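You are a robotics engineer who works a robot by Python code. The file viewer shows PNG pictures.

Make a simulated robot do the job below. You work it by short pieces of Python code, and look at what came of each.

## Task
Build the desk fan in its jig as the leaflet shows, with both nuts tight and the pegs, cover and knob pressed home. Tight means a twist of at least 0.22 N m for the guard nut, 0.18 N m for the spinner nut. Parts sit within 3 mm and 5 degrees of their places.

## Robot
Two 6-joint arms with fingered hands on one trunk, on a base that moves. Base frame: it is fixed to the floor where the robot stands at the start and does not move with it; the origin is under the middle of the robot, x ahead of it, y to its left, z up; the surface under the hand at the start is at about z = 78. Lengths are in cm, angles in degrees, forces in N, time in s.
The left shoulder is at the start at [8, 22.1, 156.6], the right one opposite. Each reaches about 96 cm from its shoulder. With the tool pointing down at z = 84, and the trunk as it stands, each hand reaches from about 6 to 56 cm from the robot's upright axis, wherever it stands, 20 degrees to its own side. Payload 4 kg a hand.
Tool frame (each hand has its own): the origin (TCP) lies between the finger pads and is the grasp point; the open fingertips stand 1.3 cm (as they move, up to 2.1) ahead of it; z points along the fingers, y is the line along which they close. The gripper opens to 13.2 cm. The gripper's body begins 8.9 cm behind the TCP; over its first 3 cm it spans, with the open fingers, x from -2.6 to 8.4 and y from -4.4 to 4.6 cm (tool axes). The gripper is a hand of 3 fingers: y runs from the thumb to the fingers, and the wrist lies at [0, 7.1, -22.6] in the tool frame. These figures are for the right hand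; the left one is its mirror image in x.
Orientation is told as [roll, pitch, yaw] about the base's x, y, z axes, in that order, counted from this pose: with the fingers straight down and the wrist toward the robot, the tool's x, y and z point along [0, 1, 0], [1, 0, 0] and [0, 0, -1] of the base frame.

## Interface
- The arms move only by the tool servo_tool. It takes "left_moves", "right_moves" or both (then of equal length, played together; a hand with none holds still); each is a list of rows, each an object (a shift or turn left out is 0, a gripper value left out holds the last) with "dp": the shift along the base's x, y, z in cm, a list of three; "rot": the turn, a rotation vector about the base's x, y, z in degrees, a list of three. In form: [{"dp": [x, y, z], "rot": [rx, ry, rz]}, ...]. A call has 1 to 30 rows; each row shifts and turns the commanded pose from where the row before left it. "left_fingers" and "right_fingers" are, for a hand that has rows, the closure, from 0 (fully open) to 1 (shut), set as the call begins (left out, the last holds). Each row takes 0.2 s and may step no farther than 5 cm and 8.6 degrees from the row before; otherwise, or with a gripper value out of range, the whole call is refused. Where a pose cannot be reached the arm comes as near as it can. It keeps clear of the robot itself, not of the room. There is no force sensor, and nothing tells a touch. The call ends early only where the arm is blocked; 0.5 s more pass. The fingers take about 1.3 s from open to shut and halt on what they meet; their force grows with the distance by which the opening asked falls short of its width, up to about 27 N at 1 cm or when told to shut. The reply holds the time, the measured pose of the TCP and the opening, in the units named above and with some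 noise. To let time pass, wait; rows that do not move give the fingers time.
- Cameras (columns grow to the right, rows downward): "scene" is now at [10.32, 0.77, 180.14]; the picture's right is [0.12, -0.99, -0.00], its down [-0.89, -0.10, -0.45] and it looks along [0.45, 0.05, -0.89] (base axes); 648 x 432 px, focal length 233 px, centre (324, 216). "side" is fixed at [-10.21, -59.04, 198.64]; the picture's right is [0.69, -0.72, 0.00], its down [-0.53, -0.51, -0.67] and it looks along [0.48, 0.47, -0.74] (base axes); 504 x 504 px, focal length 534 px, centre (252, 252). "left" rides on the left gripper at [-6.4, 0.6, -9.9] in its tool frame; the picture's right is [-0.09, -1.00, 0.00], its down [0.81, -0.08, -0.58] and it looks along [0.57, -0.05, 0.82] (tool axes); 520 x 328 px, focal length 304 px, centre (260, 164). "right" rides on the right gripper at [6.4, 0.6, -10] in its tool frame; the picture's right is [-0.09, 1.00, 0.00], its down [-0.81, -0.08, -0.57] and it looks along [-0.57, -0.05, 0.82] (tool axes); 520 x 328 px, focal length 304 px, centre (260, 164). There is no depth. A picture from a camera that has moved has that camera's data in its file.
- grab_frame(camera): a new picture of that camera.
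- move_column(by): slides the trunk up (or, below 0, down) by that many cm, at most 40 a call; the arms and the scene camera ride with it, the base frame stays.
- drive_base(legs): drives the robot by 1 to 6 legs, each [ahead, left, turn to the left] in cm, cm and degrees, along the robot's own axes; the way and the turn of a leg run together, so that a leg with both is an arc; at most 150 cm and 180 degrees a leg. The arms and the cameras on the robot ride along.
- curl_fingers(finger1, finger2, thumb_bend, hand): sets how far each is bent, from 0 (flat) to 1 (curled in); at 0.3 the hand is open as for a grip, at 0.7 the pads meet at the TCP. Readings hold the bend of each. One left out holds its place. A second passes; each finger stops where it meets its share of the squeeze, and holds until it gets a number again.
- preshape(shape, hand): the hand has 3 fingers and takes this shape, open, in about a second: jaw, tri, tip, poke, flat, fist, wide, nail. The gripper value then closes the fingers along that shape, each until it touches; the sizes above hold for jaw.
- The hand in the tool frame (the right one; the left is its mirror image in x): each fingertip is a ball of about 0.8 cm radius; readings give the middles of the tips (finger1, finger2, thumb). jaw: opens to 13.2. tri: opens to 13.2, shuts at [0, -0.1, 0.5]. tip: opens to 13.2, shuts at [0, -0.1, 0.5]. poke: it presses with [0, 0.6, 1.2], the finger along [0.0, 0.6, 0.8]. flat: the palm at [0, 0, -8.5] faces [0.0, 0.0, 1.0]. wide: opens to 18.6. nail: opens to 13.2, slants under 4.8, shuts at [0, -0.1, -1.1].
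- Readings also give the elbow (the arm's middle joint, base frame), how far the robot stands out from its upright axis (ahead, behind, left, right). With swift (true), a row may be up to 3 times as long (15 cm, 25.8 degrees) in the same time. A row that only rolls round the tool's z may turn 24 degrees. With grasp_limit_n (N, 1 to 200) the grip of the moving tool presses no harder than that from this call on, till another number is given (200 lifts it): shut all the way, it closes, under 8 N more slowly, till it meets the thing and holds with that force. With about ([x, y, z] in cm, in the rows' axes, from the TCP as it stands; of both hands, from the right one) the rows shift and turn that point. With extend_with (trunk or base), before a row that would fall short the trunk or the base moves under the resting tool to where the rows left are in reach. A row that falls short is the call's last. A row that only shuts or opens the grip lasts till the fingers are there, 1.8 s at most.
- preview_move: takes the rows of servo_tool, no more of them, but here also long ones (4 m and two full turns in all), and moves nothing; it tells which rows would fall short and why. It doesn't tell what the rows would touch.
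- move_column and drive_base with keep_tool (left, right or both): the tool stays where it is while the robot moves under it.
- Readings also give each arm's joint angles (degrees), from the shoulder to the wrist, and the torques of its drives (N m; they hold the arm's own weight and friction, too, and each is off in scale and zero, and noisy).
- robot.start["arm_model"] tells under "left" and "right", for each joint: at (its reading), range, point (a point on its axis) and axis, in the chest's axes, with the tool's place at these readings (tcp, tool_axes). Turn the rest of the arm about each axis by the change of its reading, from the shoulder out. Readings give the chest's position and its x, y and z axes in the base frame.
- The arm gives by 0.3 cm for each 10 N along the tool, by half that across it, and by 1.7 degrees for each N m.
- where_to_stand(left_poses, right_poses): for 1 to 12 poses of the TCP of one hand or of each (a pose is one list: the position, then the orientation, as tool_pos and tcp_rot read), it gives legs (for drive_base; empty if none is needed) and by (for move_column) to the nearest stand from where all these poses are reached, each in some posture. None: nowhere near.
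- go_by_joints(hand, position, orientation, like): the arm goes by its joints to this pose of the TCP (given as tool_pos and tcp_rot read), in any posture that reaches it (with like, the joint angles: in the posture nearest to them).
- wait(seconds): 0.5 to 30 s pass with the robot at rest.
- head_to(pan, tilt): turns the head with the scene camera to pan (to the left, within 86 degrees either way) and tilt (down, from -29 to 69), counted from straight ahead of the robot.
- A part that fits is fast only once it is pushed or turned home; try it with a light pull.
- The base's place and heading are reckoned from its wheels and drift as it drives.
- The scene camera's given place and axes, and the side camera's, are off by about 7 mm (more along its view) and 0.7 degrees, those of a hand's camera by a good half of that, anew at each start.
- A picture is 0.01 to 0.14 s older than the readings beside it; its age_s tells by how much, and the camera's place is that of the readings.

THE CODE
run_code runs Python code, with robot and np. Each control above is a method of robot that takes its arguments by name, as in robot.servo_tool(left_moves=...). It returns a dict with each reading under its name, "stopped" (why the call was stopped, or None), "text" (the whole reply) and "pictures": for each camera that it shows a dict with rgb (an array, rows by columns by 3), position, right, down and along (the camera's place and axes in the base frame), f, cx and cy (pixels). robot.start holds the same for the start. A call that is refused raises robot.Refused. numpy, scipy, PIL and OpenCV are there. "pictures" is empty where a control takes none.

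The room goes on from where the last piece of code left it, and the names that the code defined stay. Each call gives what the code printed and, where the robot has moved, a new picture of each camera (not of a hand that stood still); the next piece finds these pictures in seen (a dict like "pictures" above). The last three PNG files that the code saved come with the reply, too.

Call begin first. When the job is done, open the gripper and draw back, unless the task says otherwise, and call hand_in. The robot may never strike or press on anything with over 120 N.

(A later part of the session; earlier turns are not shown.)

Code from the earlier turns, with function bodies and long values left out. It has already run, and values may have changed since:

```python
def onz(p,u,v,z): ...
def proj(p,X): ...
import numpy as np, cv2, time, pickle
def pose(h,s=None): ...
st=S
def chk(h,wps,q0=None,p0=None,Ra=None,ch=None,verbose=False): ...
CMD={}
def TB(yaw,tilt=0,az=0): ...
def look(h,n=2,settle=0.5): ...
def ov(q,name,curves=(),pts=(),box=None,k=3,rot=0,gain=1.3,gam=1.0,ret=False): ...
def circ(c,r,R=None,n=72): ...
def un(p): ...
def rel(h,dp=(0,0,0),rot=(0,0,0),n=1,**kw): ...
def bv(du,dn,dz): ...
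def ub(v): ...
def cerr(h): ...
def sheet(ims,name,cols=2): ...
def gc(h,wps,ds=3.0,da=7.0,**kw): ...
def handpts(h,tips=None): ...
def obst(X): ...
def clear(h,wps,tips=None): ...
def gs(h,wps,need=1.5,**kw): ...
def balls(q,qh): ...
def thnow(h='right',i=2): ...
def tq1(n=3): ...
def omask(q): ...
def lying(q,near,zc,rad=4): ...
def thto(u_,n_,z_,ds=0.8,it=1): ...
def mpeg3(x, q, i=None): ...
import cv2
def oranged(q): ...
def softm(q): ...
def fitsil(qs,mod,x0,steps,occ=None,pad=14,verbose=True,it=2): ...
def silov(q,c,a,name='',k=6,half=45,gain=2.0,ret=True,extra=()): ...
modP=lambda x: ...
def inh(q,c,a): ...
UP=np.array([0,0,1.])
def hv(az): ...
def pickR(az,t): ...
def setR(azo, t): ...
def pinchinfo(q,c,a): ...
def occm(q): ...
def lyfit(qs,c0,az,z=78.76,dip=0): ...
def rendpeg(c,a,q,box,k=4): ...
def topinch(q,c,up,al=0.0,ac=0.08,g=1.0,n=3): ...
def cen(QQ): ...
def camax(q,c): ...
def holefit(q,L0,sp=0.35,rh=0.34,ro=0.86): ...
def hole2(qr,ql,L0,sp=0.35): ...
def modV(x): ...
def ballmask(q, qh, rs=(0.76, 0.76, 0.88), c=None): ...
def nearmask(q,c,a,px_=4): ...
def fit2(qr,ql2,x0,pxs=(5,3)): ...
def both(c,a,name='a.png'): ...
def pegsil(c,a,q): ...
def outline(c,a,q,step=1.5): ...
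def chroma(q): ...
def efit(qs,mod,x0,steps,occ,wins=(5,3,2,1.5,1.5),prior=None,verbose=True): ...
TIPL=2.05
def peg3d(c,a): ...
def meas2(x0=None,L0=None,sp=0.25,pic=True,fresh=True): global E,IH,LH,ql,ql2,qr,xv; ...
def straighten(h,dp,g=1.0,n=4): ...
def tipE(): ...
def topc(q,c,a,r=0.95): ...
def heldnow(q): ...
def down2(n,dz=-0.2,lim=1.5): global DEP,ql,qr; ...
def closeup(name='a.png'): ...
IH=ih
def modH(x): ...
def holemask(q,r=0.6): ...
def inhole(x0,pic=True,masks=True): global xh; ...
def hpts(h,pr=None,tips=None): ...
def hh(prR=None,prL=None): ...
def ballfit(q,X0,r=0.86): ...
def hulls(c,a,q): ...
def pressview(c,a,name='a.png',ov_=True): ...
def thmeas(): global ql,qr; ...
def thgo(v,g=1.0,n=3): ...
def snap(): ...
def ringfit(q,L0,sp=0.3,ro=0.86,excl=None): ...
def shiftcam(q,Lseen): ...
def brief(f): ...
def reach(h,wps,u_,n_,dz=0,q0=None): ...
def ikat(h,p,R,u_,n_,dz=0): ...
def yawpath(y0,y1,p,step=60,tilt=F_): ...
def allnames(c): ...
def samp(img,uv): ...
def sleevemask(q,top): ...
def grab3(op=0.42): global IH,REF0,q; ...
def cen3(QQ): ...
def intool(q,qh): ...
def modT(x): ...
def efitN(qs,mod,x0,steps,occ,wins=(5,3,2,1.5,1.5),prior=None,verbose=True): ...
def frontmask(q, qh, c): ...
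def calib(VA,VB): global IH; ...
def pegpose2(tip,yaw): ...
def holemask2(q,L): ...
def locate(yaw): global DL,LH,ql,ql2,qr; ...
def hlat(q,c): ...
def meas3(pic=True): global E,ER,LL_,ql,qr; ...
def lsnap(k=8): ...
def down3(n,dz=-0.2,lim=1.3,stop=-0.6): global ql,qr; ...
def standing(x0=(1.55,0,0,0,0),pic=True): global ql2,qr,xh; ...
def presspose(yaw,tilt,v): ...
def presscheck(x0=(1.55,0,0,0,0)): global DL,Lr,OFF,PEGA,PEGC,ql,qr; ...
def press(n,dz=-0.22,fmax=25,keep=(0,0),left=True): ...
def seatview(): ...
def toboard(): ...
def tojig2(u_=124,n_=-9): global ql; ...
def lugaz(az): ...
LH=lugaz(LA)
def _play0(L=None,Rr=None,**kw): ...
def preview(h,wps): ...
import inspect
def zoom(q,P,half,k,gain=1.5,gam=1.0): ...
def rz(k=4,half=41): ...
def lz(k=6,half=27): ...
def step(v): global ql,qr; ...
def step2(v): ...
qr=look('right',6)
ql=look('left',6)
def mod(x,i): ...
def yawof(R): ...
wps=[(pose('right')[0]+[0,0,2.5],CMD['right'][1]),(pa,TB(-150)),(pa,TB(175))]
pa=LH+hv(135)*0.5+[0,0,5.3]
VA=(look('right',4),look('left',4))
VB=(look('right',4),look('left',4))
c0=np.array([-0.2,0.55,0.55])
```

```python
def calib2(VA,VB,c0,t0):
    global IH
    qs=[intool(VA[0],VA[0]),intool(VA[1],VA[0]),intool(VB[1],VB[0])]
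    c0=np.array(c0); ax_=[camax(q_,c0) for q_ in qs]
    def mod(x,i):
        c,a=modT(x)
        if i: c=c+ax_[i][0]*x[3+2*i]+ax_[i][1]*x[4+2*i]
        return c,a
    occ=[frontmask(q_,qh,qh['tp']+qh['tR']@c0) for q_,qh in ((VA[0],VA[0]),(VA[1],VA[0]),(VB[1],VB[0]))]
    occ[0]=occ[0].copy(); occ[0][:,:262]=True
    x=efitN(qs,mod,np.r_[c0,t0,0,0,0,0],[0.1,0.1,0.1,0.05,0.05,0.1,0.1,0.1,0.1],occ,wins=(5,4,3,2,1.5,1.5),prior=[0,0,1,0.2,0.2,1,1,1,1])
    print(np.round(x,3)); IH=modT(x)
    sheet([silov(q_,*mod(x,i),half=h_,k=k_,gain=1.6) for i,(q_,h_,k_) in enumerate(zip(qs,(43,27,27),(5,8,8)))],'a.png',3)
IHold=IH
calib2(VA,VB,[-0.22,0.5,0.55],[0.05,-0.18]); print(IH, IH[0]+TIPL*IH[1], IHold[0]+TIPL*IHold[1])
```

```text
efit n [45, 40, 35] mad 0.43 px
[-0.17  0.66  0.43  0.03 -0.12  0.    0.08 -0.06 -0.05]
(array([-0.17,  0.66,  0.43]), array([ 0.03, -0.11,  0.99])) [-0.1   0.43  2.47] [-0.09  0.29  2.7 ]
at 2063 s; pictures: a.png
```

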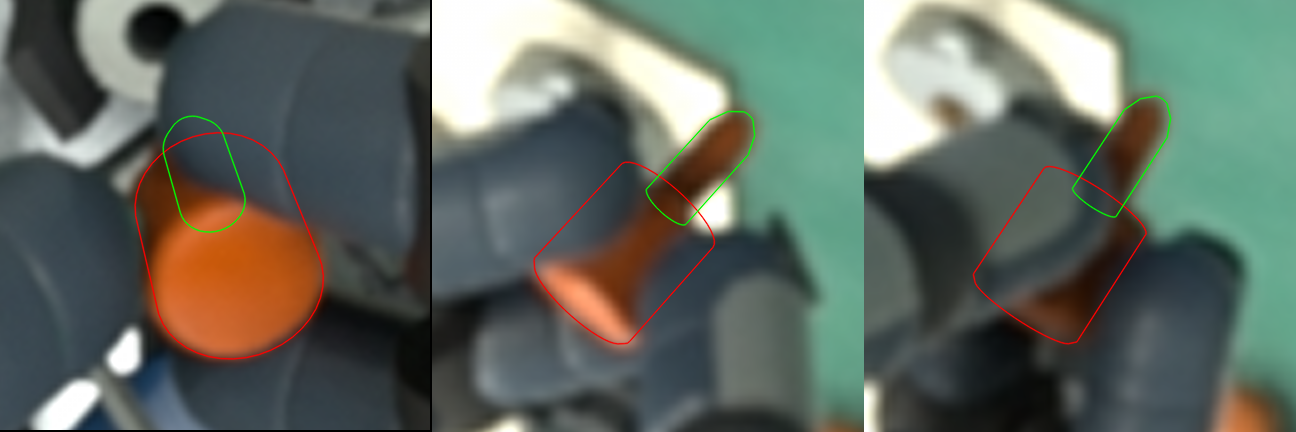

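```python
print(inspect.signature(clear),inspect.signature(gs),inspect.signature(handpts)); brief(handpts); brief(obst)
import builtins
for y in (-115,-135,-145,-155,-165):
    P=pegpose2(LH+[0,0,-0.6],y)
    H=handpts('right',st['right_fingertips'])
    d=obst(P[0]+H[:,:3]@P[1].T)-H[:,3]
    print(y,'clear %.2f'%d.min(),np.round(H[d.argmin()],1),'hh',hh(P),chk('right',[(pa,TB(-115)),pegpose2(LH+[0,0,3.6],y),P]))
```

```text
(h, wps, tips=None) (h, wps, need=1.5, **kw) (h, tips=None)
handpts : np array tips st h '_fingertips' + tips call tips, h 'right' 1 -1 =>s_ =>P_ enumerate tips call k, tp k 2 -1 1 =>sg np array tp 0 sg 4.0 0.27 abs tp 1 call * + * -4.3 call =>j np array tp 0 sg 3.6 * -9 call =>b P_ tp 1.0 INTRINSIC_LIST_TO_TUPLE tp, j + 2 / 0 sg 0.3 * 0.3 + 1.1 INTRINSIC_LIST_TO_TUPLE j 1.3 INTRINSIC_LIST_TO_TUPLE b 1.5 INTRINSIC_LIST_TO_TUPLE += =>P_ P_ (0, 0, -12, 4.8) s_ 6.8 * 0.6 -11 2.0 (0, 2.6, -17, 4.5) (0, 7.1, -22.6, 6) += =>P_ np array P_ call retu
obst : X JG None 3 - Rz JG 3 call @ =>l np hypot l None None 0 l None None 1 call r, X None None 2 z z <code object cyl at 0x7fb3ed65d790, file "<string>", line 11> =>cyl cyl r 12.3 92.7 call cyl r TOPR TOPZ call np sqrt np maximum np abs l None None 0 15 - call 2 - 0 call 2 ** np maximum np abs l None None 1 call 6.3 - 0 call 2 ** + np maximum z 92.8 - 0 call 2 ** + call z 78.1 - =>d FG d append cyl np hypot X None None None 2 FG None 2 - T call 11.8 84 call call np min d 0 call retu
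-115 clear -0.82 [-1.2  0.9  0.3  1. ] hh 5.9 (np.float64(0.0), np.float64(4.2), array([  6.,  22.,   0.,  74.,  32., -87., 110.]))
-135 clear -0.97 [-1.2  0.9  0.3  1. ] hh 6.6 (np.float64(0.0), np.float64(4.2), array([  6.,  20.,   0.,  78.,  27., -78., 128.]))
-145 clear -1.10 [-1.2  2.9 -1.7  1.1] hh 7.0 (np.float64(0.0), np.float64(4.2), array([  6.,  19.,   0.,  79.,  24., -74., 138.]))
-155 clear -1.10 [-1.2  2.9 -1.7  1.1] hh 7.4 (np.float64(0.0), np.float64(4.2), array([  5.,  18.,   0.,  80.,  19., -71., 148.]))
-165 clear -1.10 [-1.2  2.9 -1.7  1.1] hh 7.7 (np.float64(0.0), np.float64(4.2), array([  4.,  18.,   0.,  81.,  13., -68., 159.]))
at 2063 s; pictures: none, as the robot has not moved
```

```python
LHold=LH.copy(); DLold=DL.copy()
gc('right',[(pa,TB(-115))],ds=1.0,da=4)
locate(-115); print('LH change',ub(LH-LHold),'DL',ub(DL))
meas3(); print('tipE',ub(tipE())); REF0=topc(qr,*heldnow(qr))
```

```text
hole [101.3   50.8   92.73] scores 0.59 0.36 miss 0.49
LH change [-0.08  0.24  0.43] DL [ 0.03 -0.45  0.19]
right [-0.11 -0.04  0.8 ] 0.07 left lat 0.41 [-0.26  0.97  0.  ] 0.38 => tip-hole [-0.26  0.25  0.55] res [-0.12 -0.01 -0.06 -0.2 ] lean 0.1
tipE [-0.   -0.05  0.8 ]
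at 2070 s; pictures: scene, right, side, b.png, a.png
```

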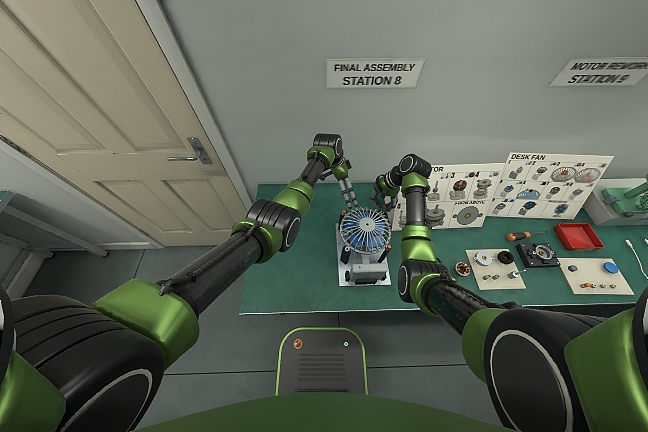

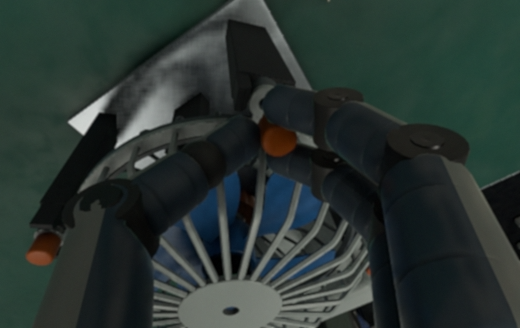

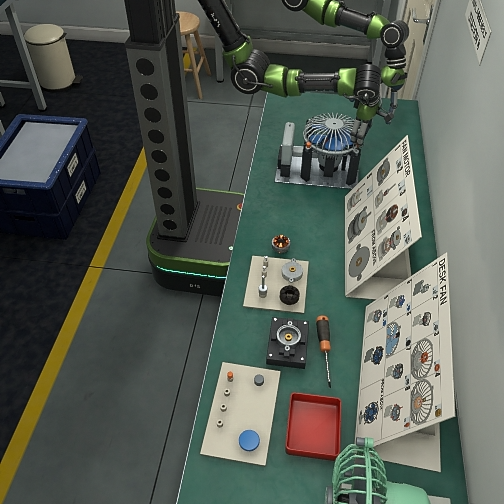

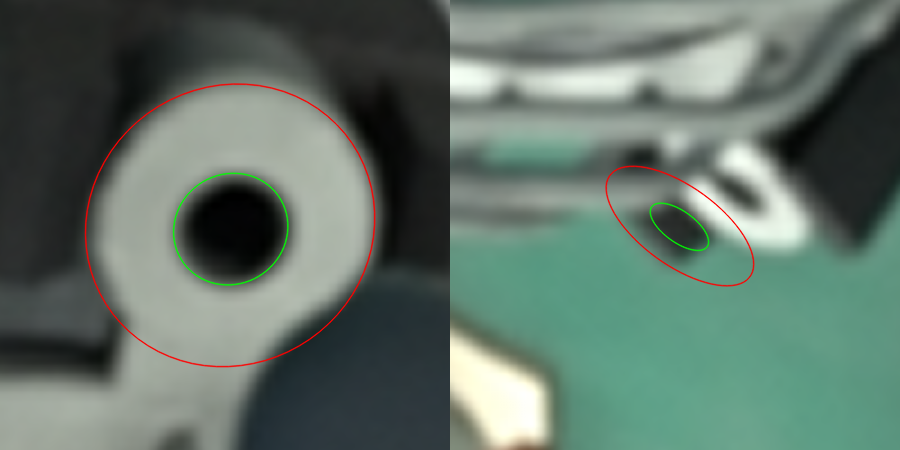

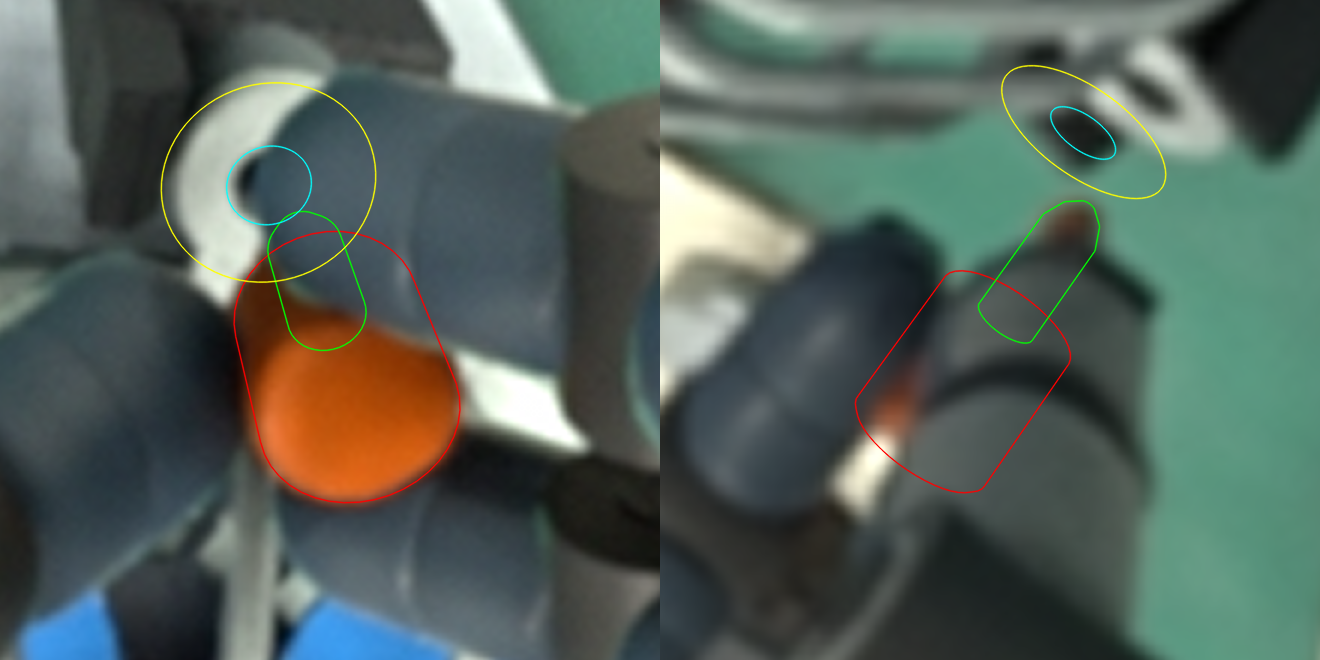

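```python
Pv=pegpose2(LHold+[0,0,3.6],-115)
gc('right',[Pv],ds=1.0,da=3)
qr=look('right',4); ql=look('left',4)
Lr,s=holefit(qr,LHold,0.3); LH=onz(qr,*proj(qr,Lr),LHold[2]); print('LH-LHold',ub(LH-LHold),s)
Ll,s2=holefit(ql,LHold+DLold,0.15); print('left',ub(Ll-LHold-DLold),s2)
# left camera offset: put its hole ray through LH
o=np.asarray(ql['position']); d=(Ll-o)/np.linalg.norm(Ll-o); DL=(o+d*((LH-o)@d))-LH; print('DL',ub(DL))
B=[ov(qr,'',curves=[circ(LH,0.86),circ(LH,0.34)],box=tuple(np.r_[proj(qr,LH)-25,proj(qr,LH)+25].astype(int)),k=9,gain=1.5,ret=True),ov(ql,'',curves=[circ(LH+DL,0.86),circ(LH+DL,0.34)],box=tuple(np.r_[proj(ql,LH+DL)-25,proj(ql,LH+DL)+25].astype(int)),k=9,gain=1.3,ret=True)]
sheet(B,'b.png',2)
rel('right',dp=-tipE()+[0,0,0.7],n=8)
def meas4(pic=True):
    # peg seen by the left camera against the fixed hole ray, and kinematics for the right
    global qr,ql
    qr=look('right',3); ql=look('left',4)
    c,a=heldnow(qr); tip=c+TIPL*a
    Ll,s2=holefit(ql,LH+DL,0.1)
    if s2<0.22: Ll=LH+DL
    e1,e2=camax(ql,tip)
    mod=lambda x,i:(c+DL+e1*x[0]+e2*x[1],a)
    oc=frontmask(ql,qr,c)&holemask2(ql,Ll)
    x=efitN([ql],mod,[0,0],[0.1,0.1],[oc],wins=(3,2.5,1.5,1.5),verbose=False)
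    cl,_=mod(x,0); d=cl+TIPL*a-Ll
    print('tipE',ub(tipE()),'left lat %.2f'%(d@hlat(ql,tip)),'left z %.2f'%d[2],'hole',ub(Ll-LH-DL),'%.2f'%s2,'peg fit',np.round(x,2),'shift',np.round(topc(qr,c,a)-REF0,2))
    if pic: sheet([silov(qr,c,a,half=55,k=6,gain=2.6,extra=[circ(LH,0.86),circ(LH,0.34)]),silov(ql,cl,a,half=33,k=10,gain=1.5,extra=[circ(Ll,0.86),circ(Ll,0.34)])],'a.png',2)
meas4()
```

```text
LH-LHold [-0.01  0.06  0.  ] 0.5960825373734285
left [-0.   -0.    0.01] 0.24642453672645023
DL [ 0.    0.05 -0.03]
tipE [-0.11  0.03  0.8 ] left lat -0.09 left z 0.66 hole [-0.  0. -0.] 0.25 peg fit [-0.03 -0.21] shift [0.25 0.05]
at 2076 s; pictures: scene, right, side, b.png, a.png
```

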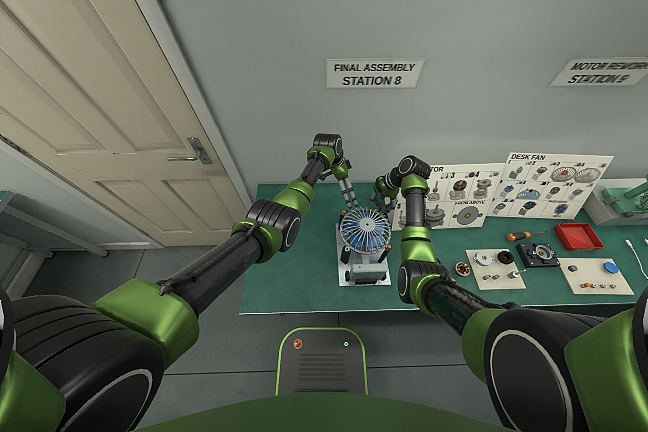

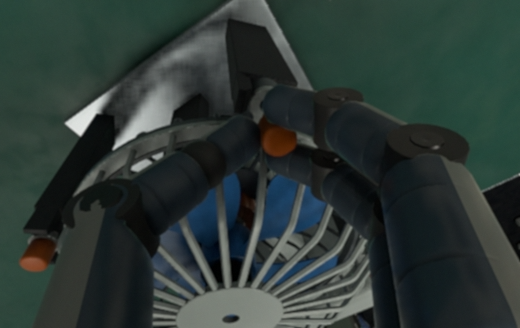

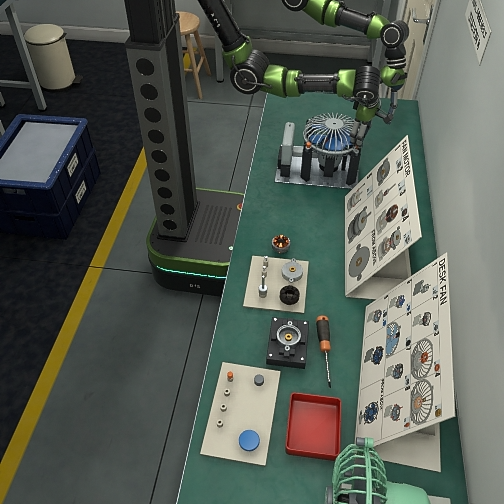

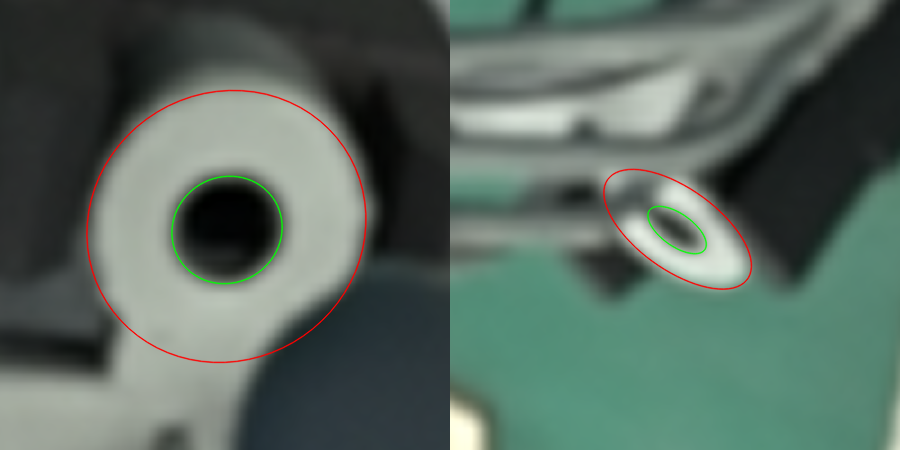

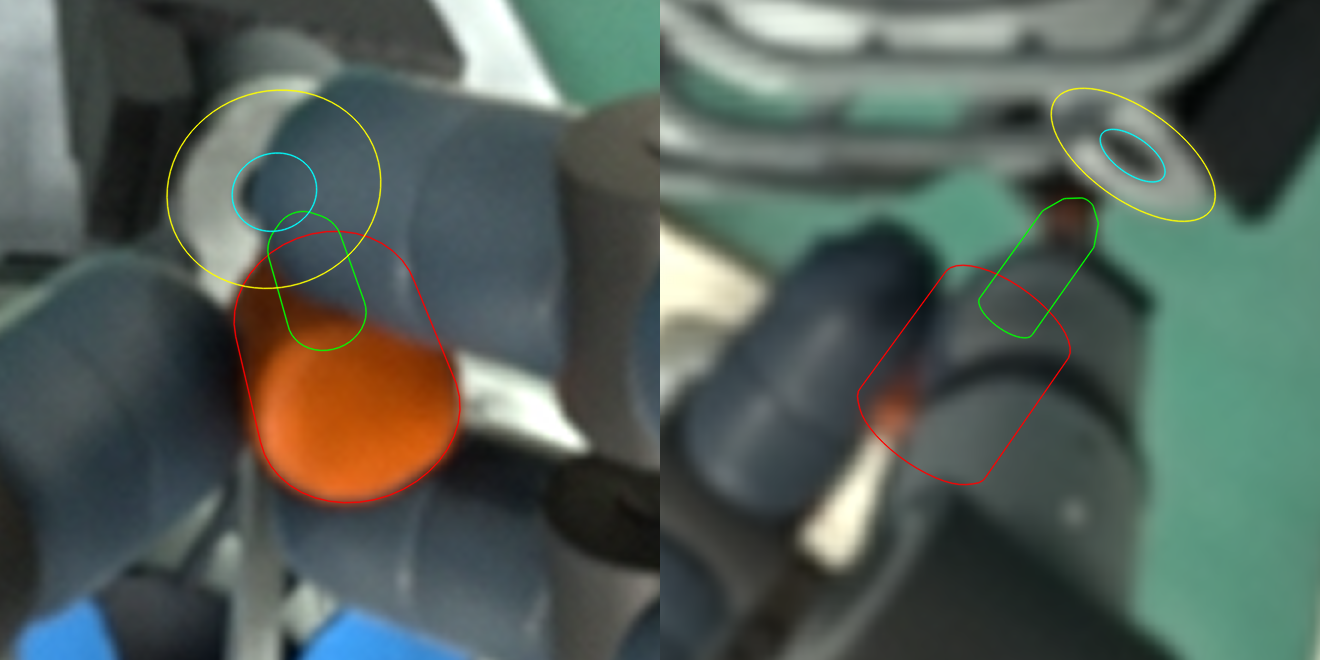

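```python
def ringedge(q,L0,excl,ro=0.86):
    # outer edge of the lug top only, by radial gradient, returns ring centre
    g=cv2.GaussianBlur(np.asarray(q['rgb']).astype(float)[...,1],(0,0),0.6); L=L0.copy(); e1,e2=camax(q,L0)
    ok=cv2.erode((1-np.clip(softm(q)*3,0,1)).astype(np.float32),np.ones((5,5),np.uint8))*excl
    t=np.linspace(0,2*np.pi,90,endpoint=False); U_=np.c_[np.cos(t),np.sin(t),0*t]
    for win in (0.2,0.14,0.1):
        A=[];b=[]
        for u_ in U_:
            rr=np.arange(ro-win-0.04,ro+win+0.041,0.01); P_=np.asarray(proj(q,L+rr[:,None]*u_))
            if samp(ok,P_).min()<0.9: continue
            pr=samp(g,P_); gr=(pr[:-8]-pr[8:])/(pr[:-8]+10); m=gr.argmax()
            if m in (0,len(gr)-1) or gr[m]<0.12: continue
            A.append(u_[:2]); b.append(rr[4+m]-ro)
        A=np.array(A);b=np.array(b); w=np.ones(len(b))
        for it in range(5):
            x=np.linalg.solve(A.T@(A*w[:,None])+0.3*np.eye(2),A.T@(w*b)); w=1/(1+((A@x-b)/0.03)**2)
        L=L+np.r_[x,0]
    return L,len(b),np.median(abs(A@x-b))
for i in range(3):
    qr=look('right',4); c,a=heldnow(qr)
    ex=frontmask(qr,qr,LH+[0,0,-5])&~nearmask(qr,c,a,2)
    Lr,n_,mad=ringedge(qr,LH+bv(-0.07,0.06,0),ex); print('ring',ub(Lr-LH),n_,'%.3f'%mad,'tip-ring',ub(c+TIPL*a-Lr))
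    meas4(False)
sheet([silov(qr,c,a,half=55,k=6,gain=2.6,extra=[circ(Lr,0.86),circ(Lr,0.34)])],'a.png',1)
```

```text
ring [ 0.07 -0.12  0.  ] 16 0.019 tip-ring [-0.18  0.15  0.81]
tipE [-0.11  0.04  0.81] left lat -0.11 left z 0.67 hole [-0.01  0.02  0.  ] 0.25 peg fit [-0.04 -0.2 ] shift [0.2  0.12]
ring [ 0.07 -0.1   0.  ] 16 0.021 tip-ring [-0.18  0.14  0.81]
tipE [-0.11  0.04  0.81] left lat -0.09 left z 0.69 hole [-0.  0.  0.] 0.25 peg fit [-0.05 -0.2 ] shift [0.23 0.08]
ring [ 0.07 -0.11  0.  ] 16 0.015 tip-ring [-0.18  0.15  0.81]
tipE [-0.11  0.04  0.81] left lat -0.09 left z 0.68 hole [-0.    0.01 -0.  ] 0.25 peg fit [-0.04 -0.2 ] shift [0.24 0.06]
at 2080 s; pictures: scene, side, a.png
```

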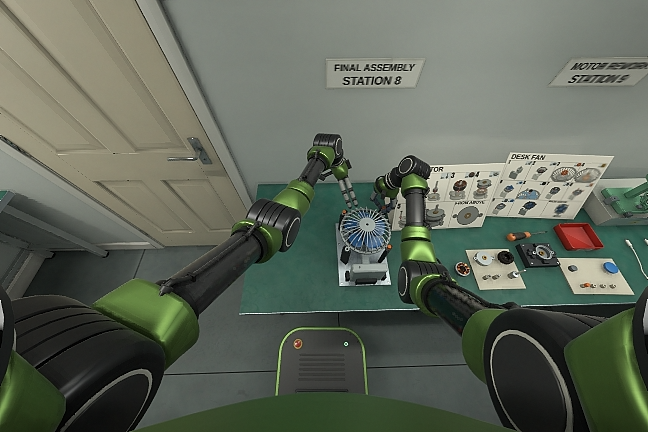

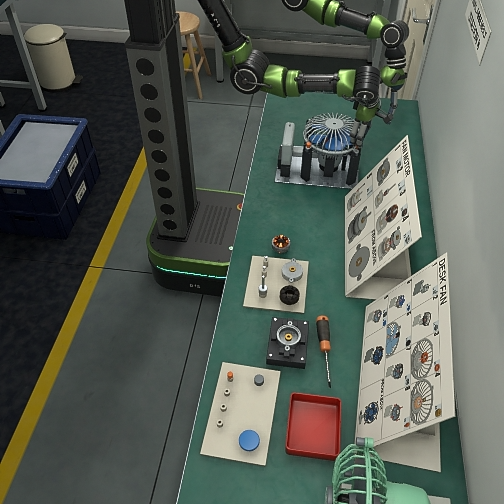

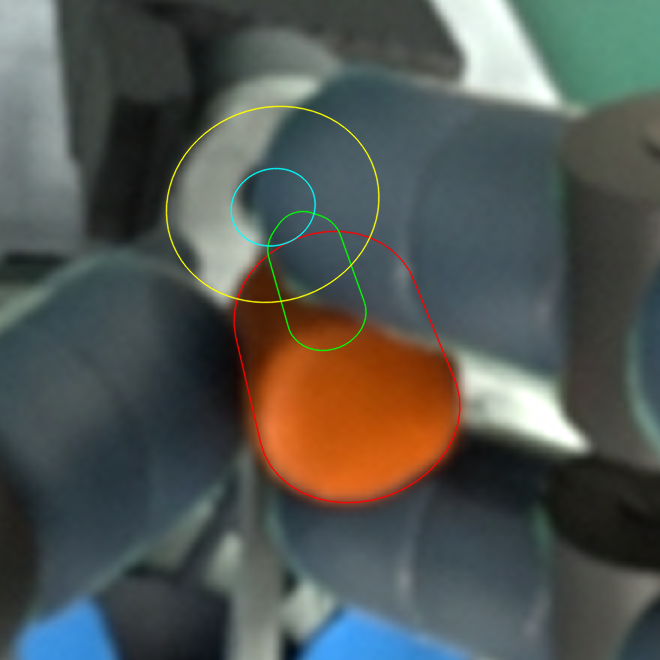

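```python
def descend(tg,zstop,dz=-0.14,lim=0.55,nmax=12,gain=0.6):
    global qr,ql
    for i in range(nmax):
        e=bv(tg[0],tg[1],0)-tipE(); 
        rel('right',dp=np.r_[np.clip(gain*e[:2],-0.12,0.12),dz],n=2)
        qr=look('right',3); d=topc(qr,*heldnow(qr))-REF0
        print('tipE',ub(tipE()),'shift',np.round(d,2))
        if np.linalg.norm(d)>lim: print('contact'); return False
        if tipE()[2]<zstop: return True
REF0=topc(qr,*heldnow(qr))
descend((-0.04,0.08),0.25)
meas4()
```

```text
tipE [-0.03 -0.01  0.7 ] shift [-0.   -0.01]
tipE [-0.01  0.1   0.51] shift [-0.06  0.01]
tipE [-0.09  0.05  0.27] shift [-0.06 -0.01]
tipE [-0.01  0.    0.22] shift [-0.06  0.01]
tipE [-0.01 -0.    0.22] left lat -0.12 left z 0.26 hole [-0.    0.01 -0.  ] 0.25 peg fit [-0.12 -0.03] shift [-0.08  0.04]
at 2086 s; pictures: scene, right, side, a.png
```

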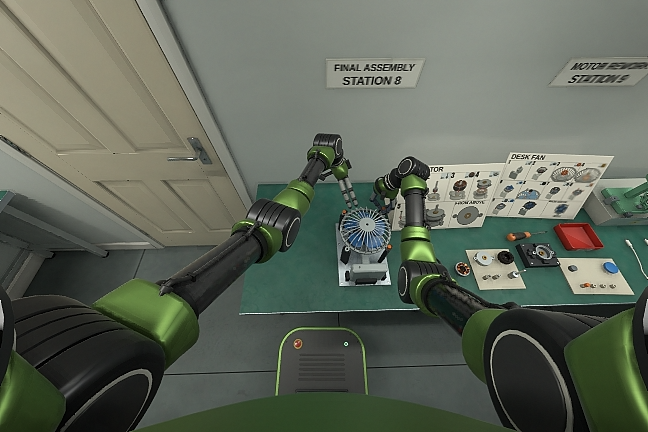

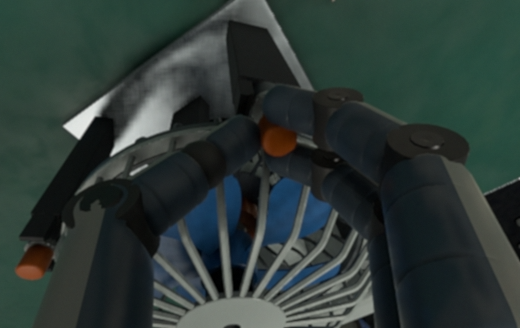

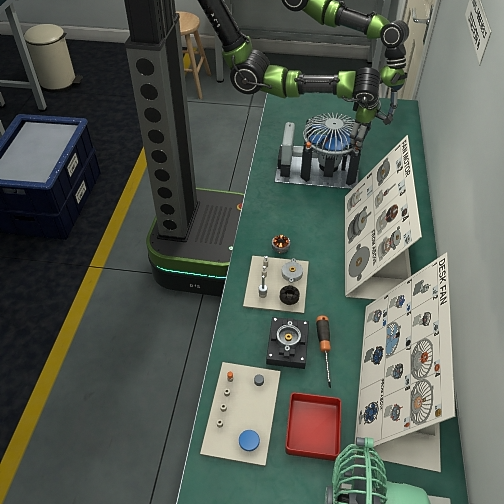

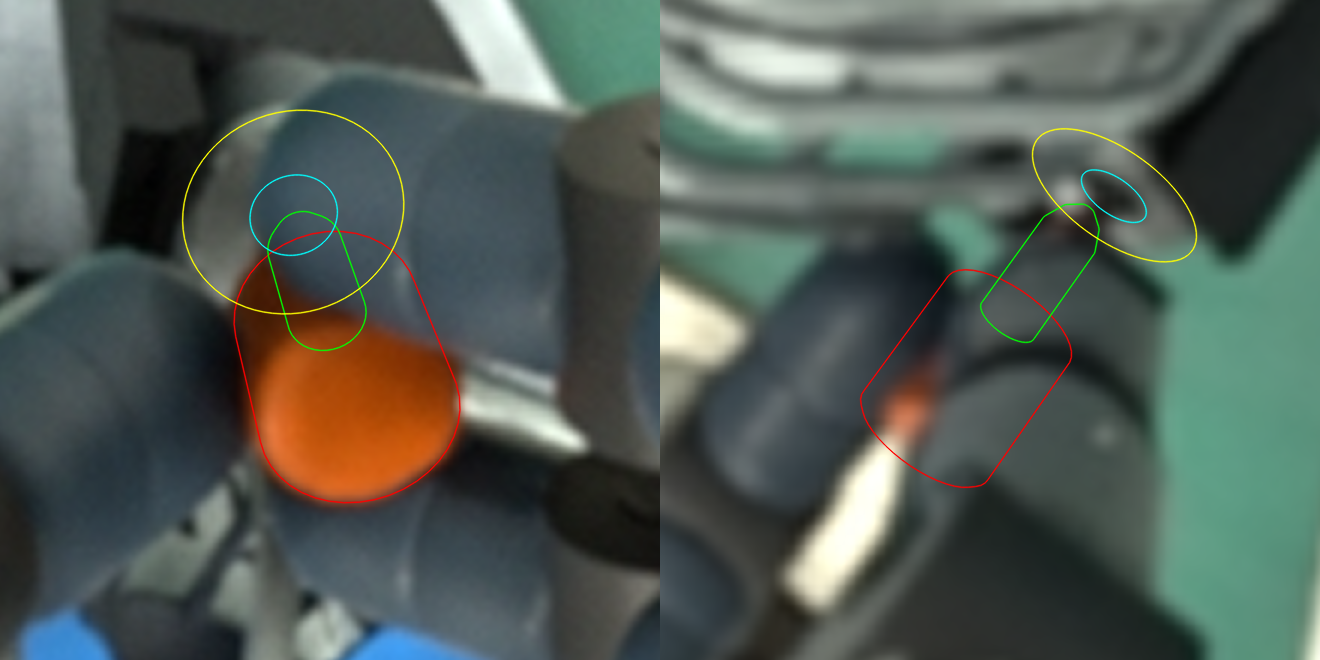

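```python
ok=descend((-0.03,0.13),-0.02,dz=-0.1)
meas4()
```

```text
tipE [-0.01  0.14  0.16] shift [0.08 0.11]
tipE [0.08 0.04 0.02] shift [ 1.66 -3.08]
contact
tipE [0.09 0.04 0.02] left lat 0.15 left z -0.07 hole [0. 0. 0.] 0.19 peg fit [ 0.17 -0.01] shift [ 6.25 -4.12]
at 2089 s; pictures: scene, side, a.png
```

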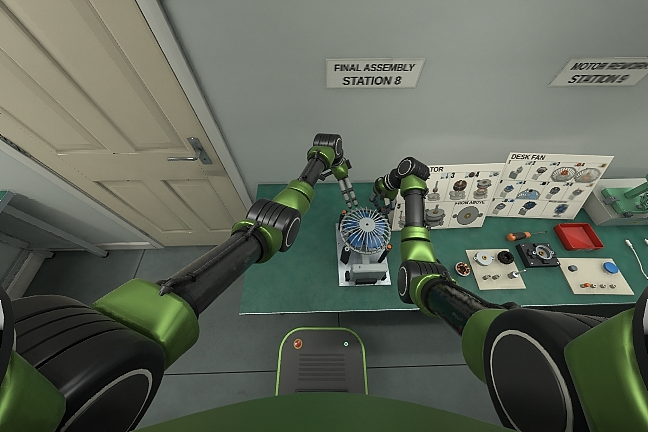

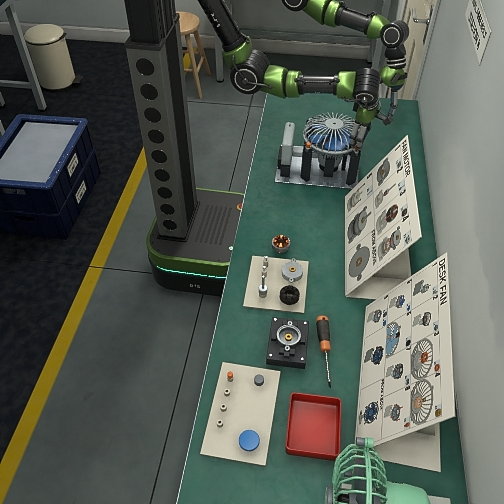

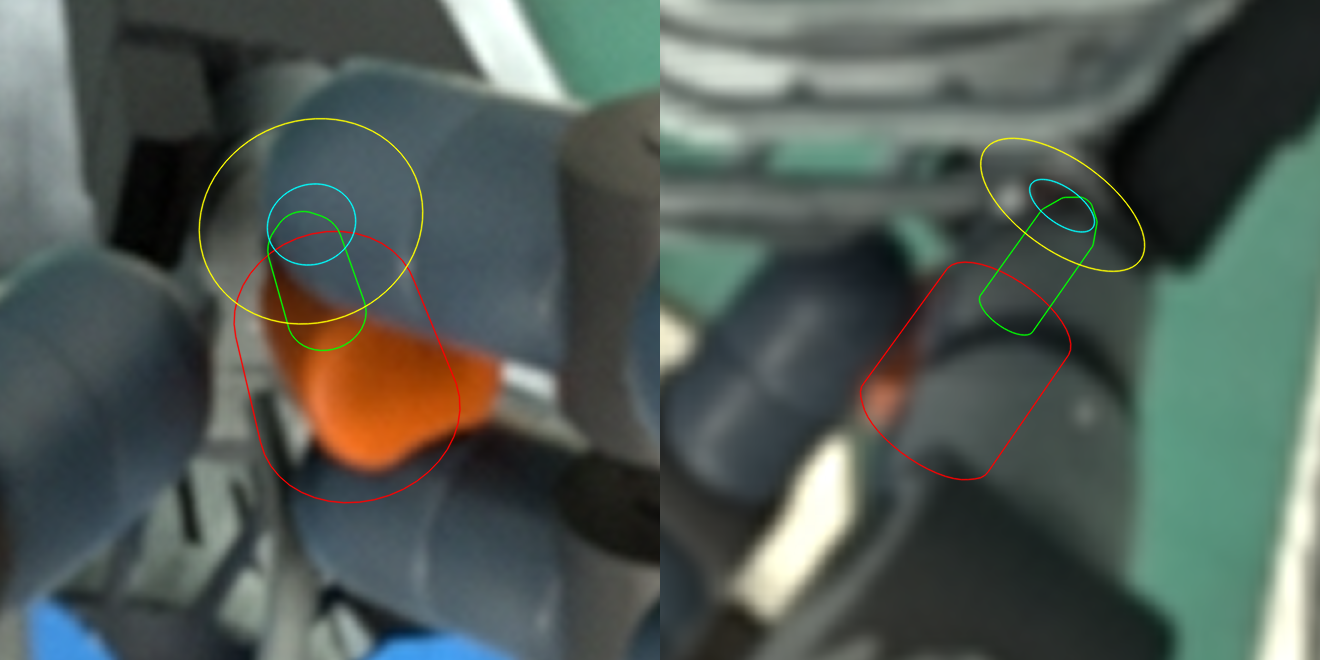

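```python
qr=look('right',6); ql=look('left',6)
print(st['right_opening'],st['right_fingertips'],st['right_bend'],np.round(qr['tips'],2),cerr('right'))
print('tips rel hole',[ub(qr['tp']+qr['tR']@t-LH) for t in qr['tips']])
sheet([zoom(qr,LH+[0,0,0.8],55,6,2.8,0.8),zoom(ql,LH+DL+[0,0,0.9],33,10,1.6,0.8)],'a.png',2)
```

```text
0.46 [[1.2, 0.99, 0.56], [-1.27, 1.02, 0.5], [-0.06, -1.07, 0.43]] [0.69, 0.69, 0.69] [[ 1.2   0.99  0.56]
 [-1.24  1.06  0.6 ]
 [-0.06 -1.07  0.43]] [ 0.17 -0.03 -0.02  0.08 -0.03 -0.12]
tips rel hole [array([-0.81,  1.14,  1.93]), array([ 0.16, -1.1 ,  1.98]), array([1.59, 0.87, 1.87])]
at 2090 s; pictures: scene, side, a.png
```

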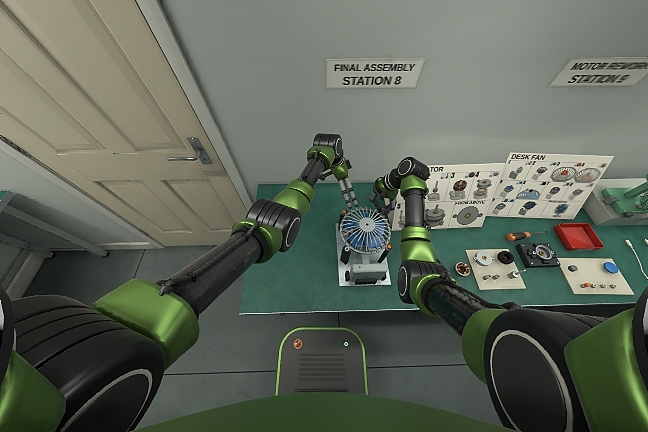

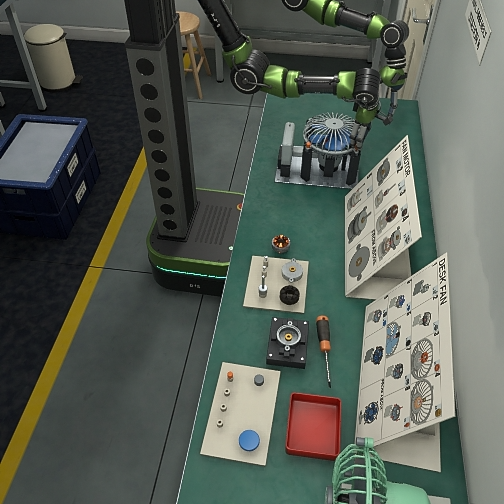

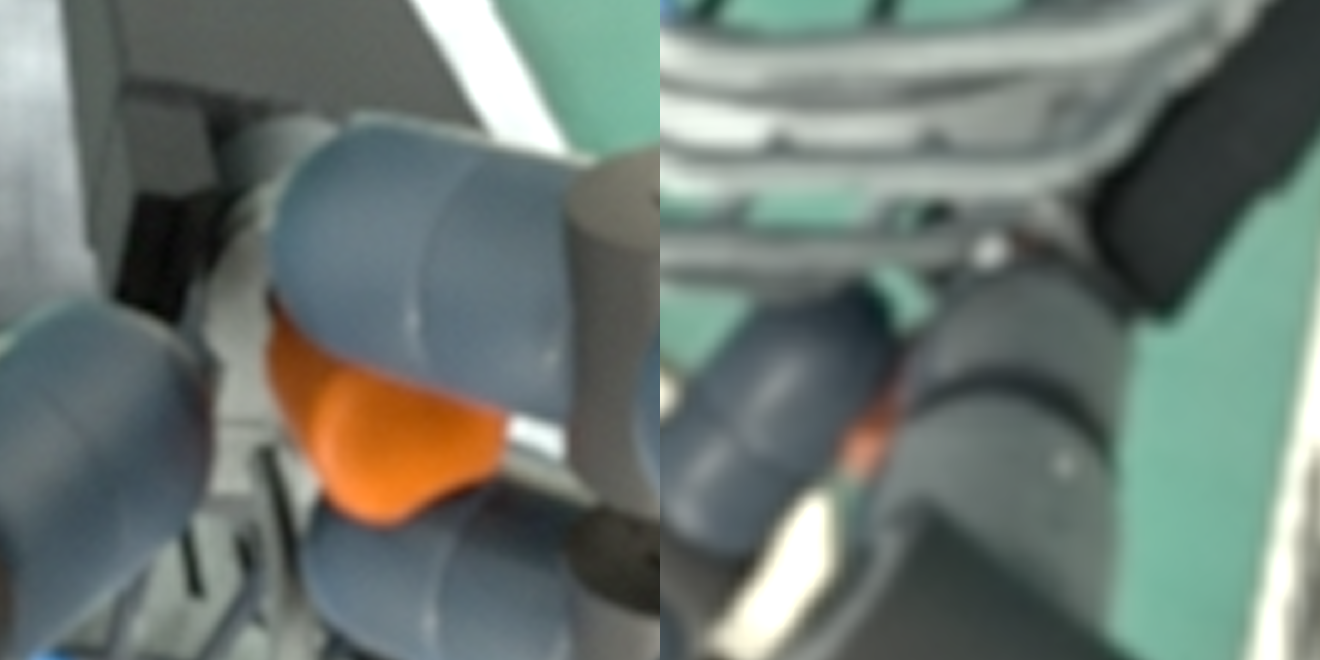

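```python
ql_=dict(ql); ql_['position']=np.asarray(ql['position'])-DL
q1=shiftcam(qr,LH+bv(-0.02,0.04,0))
occ=np.zeros((328,520),bool)
uv0=np.array(proj(qr,LH+[0,0,0.8]))
def c2p(x,y): return uv0+(np.array([x,y])/6-55)
poly=np.array([c2p(*p_) for p_ in [(240,325),(290,335),(340,420),(400,490),(420,540),(350,550),(280,470),(240,400)]]); m=np.zeros((328,520),np.uint8); cv2.fillPoly(m,[np.round(poly).astype(np.int32)],1)
poly=np.array([c2p(*p_) for p_ in [(480,425),(530,430),(530,470),(480,470)]]); cv2.fillPoly(m,[np.round(poly).astype(np.int32)],1)
ims=[]
for x0 in ((1.65,0.1,0.1),(2.0,0.15,0.1)):
    a0=-(UP+hv(205)*0.18); x0=(x0[0],a0[0],a0[1],0,0)
    x=efitN([q1],lambda x,i:modH(x),x0,[0.1,0.06,0.06,0.05,0.05],[m>0],wins=(6,4,2.5,2,1.5),prior=[0,0,0,10,10])
    c2,a2=modH(x); print(np.round(x,2),'axis',ub(a2),'lean %.1f'%np.degrees(np.arccos(-a2[2])),'tip-hole',ub(c2+TIPL*a2-LH),'top',ub(c2-0.7*a2-LH))
    ims+=[silov(q1,c2,a2,half=41,k=8,gain=2.6,extra=[circ(LH,0.86),circ(LH,0.34)]+balls(q1,q1)),silov(ql_,c2,a2,half=27,k=12,gain=1.5,extra=[circ(LH,0.86),circ(LH,0.34)])]
sheet(ims,'a.png',2)
```

```text
efit n [52] mad 0.21 px
[2.37 0.05 0.11 0.   0.  ] axis [ 0.1  -0.06 -0.99] lean 6.7 tip-hole [-0.03  0.02  0.12] top [-0.31  0.17  2.85]
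efit n [54] mad 0.25 px
[2.4  0.04 0.11 0.   0.  ] axis [ 0.1  -0.06 -0.99] lean 6.9 tip-hole [-0.03  0.02  0.15] top [-0.31  0.2   2.88]
at 2090 s; pictures: a.png
```

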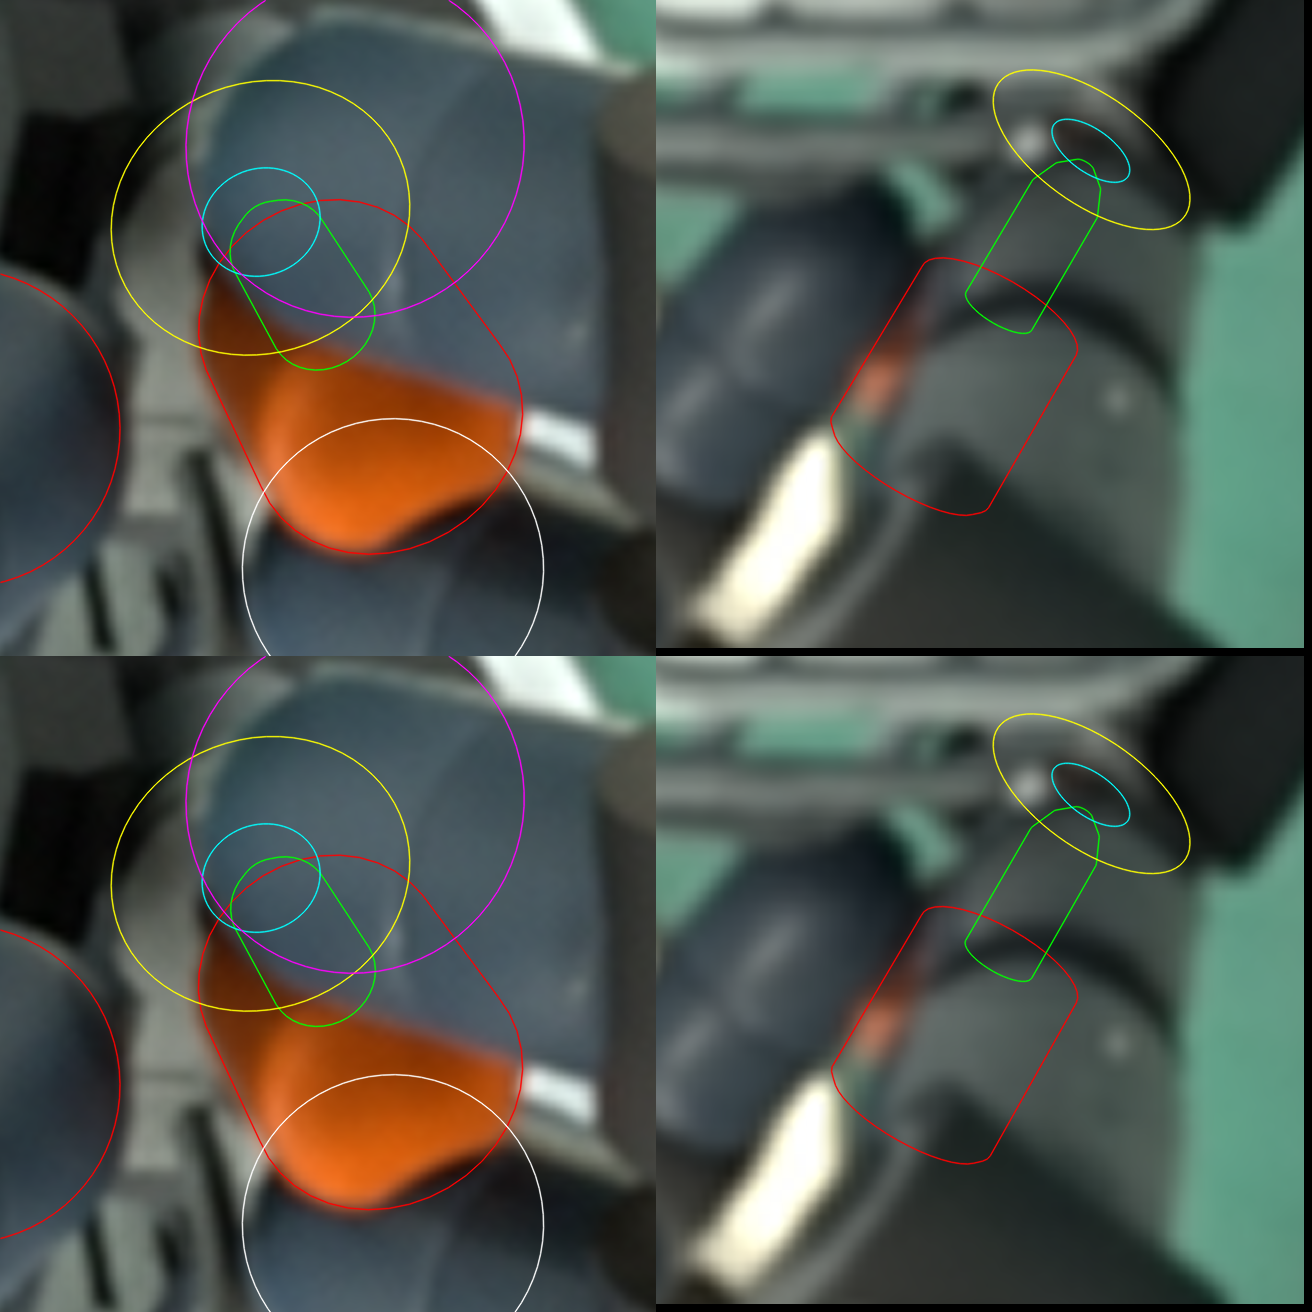

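```python
def cenm(q):
    m=softm(q).copy(); uv=proj(q,q['tp']+q['tR']@np.array([-0.15,0.7,0.3])); yy,xx=np.mgrid[:328,:520]
    m=m*(((xx-uv[0])**2+(yy-uv[1])**2)<32**2); return np.round([(m*xx).sum()/m.sum(),(m*yy).sum()/m.sum(),m.sum()],2)
ims=[]
def obs():
    global qr,ql
    qr=look('right',3); ql=look('left',3)
    print('tipE',ub(tipE()),'peg px',cenm(qr),np.round(qr['tips'][:,1],2))
    ims.append(np.concatenate([rz(),cv2.resize(lz(),(328,328))],0))
obs()
rel('right',dp=bv(0.03,-0.05,0.22),n=3); obs()
sheet(ims,'a.png',3)
```

```text
tipE [0.08 0.05 0.01] peg px [282.12 136.12 792.62] [ 0.99  1.08 -1.07]
tipE [0.03 0.08 0.04] peg px [281.62 136.41 780.28] [ 0.99  1.06 -1.07]
at 2093 s; pictures: scene, side, a.png
```

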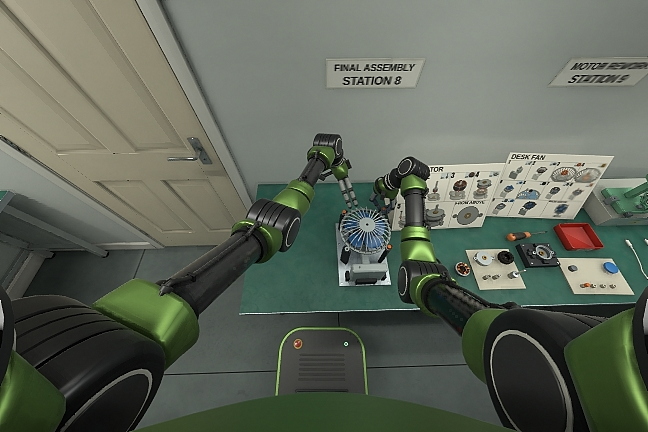

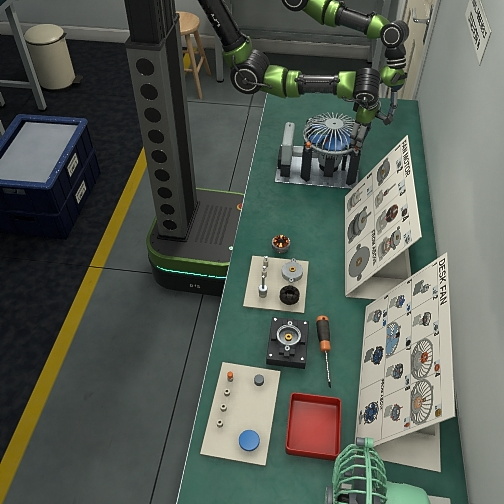

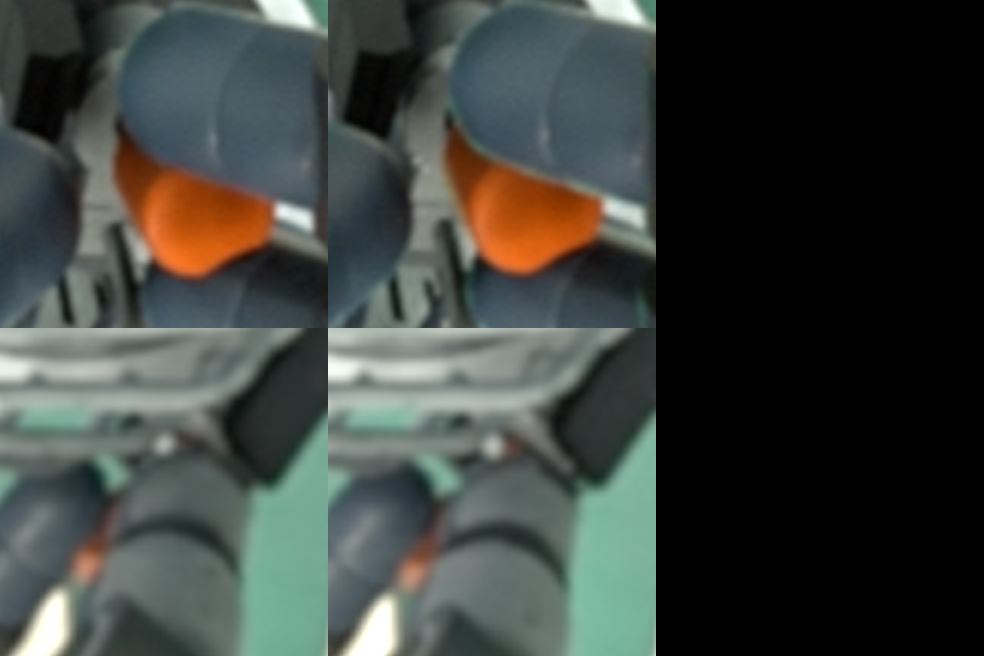

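```python
ims=[]
for i in range(2):
    rel('right',dp=hv(20)*0.2+[0,0,0.05],n=3); obs()
sheet(ims,'a.png',3)
```

```text
tipE [0.15 0.13 0.19] peg px [280.99 136.19 859.59] [ 0.99  1.06 -1.07]
tipE [0.35 0.13 0.19] peg px [ 271.85  135.06 1083.16] [ 0.99  1.06 -1.07]
at 2097 s; pictures: scene, right, side, a.png
```

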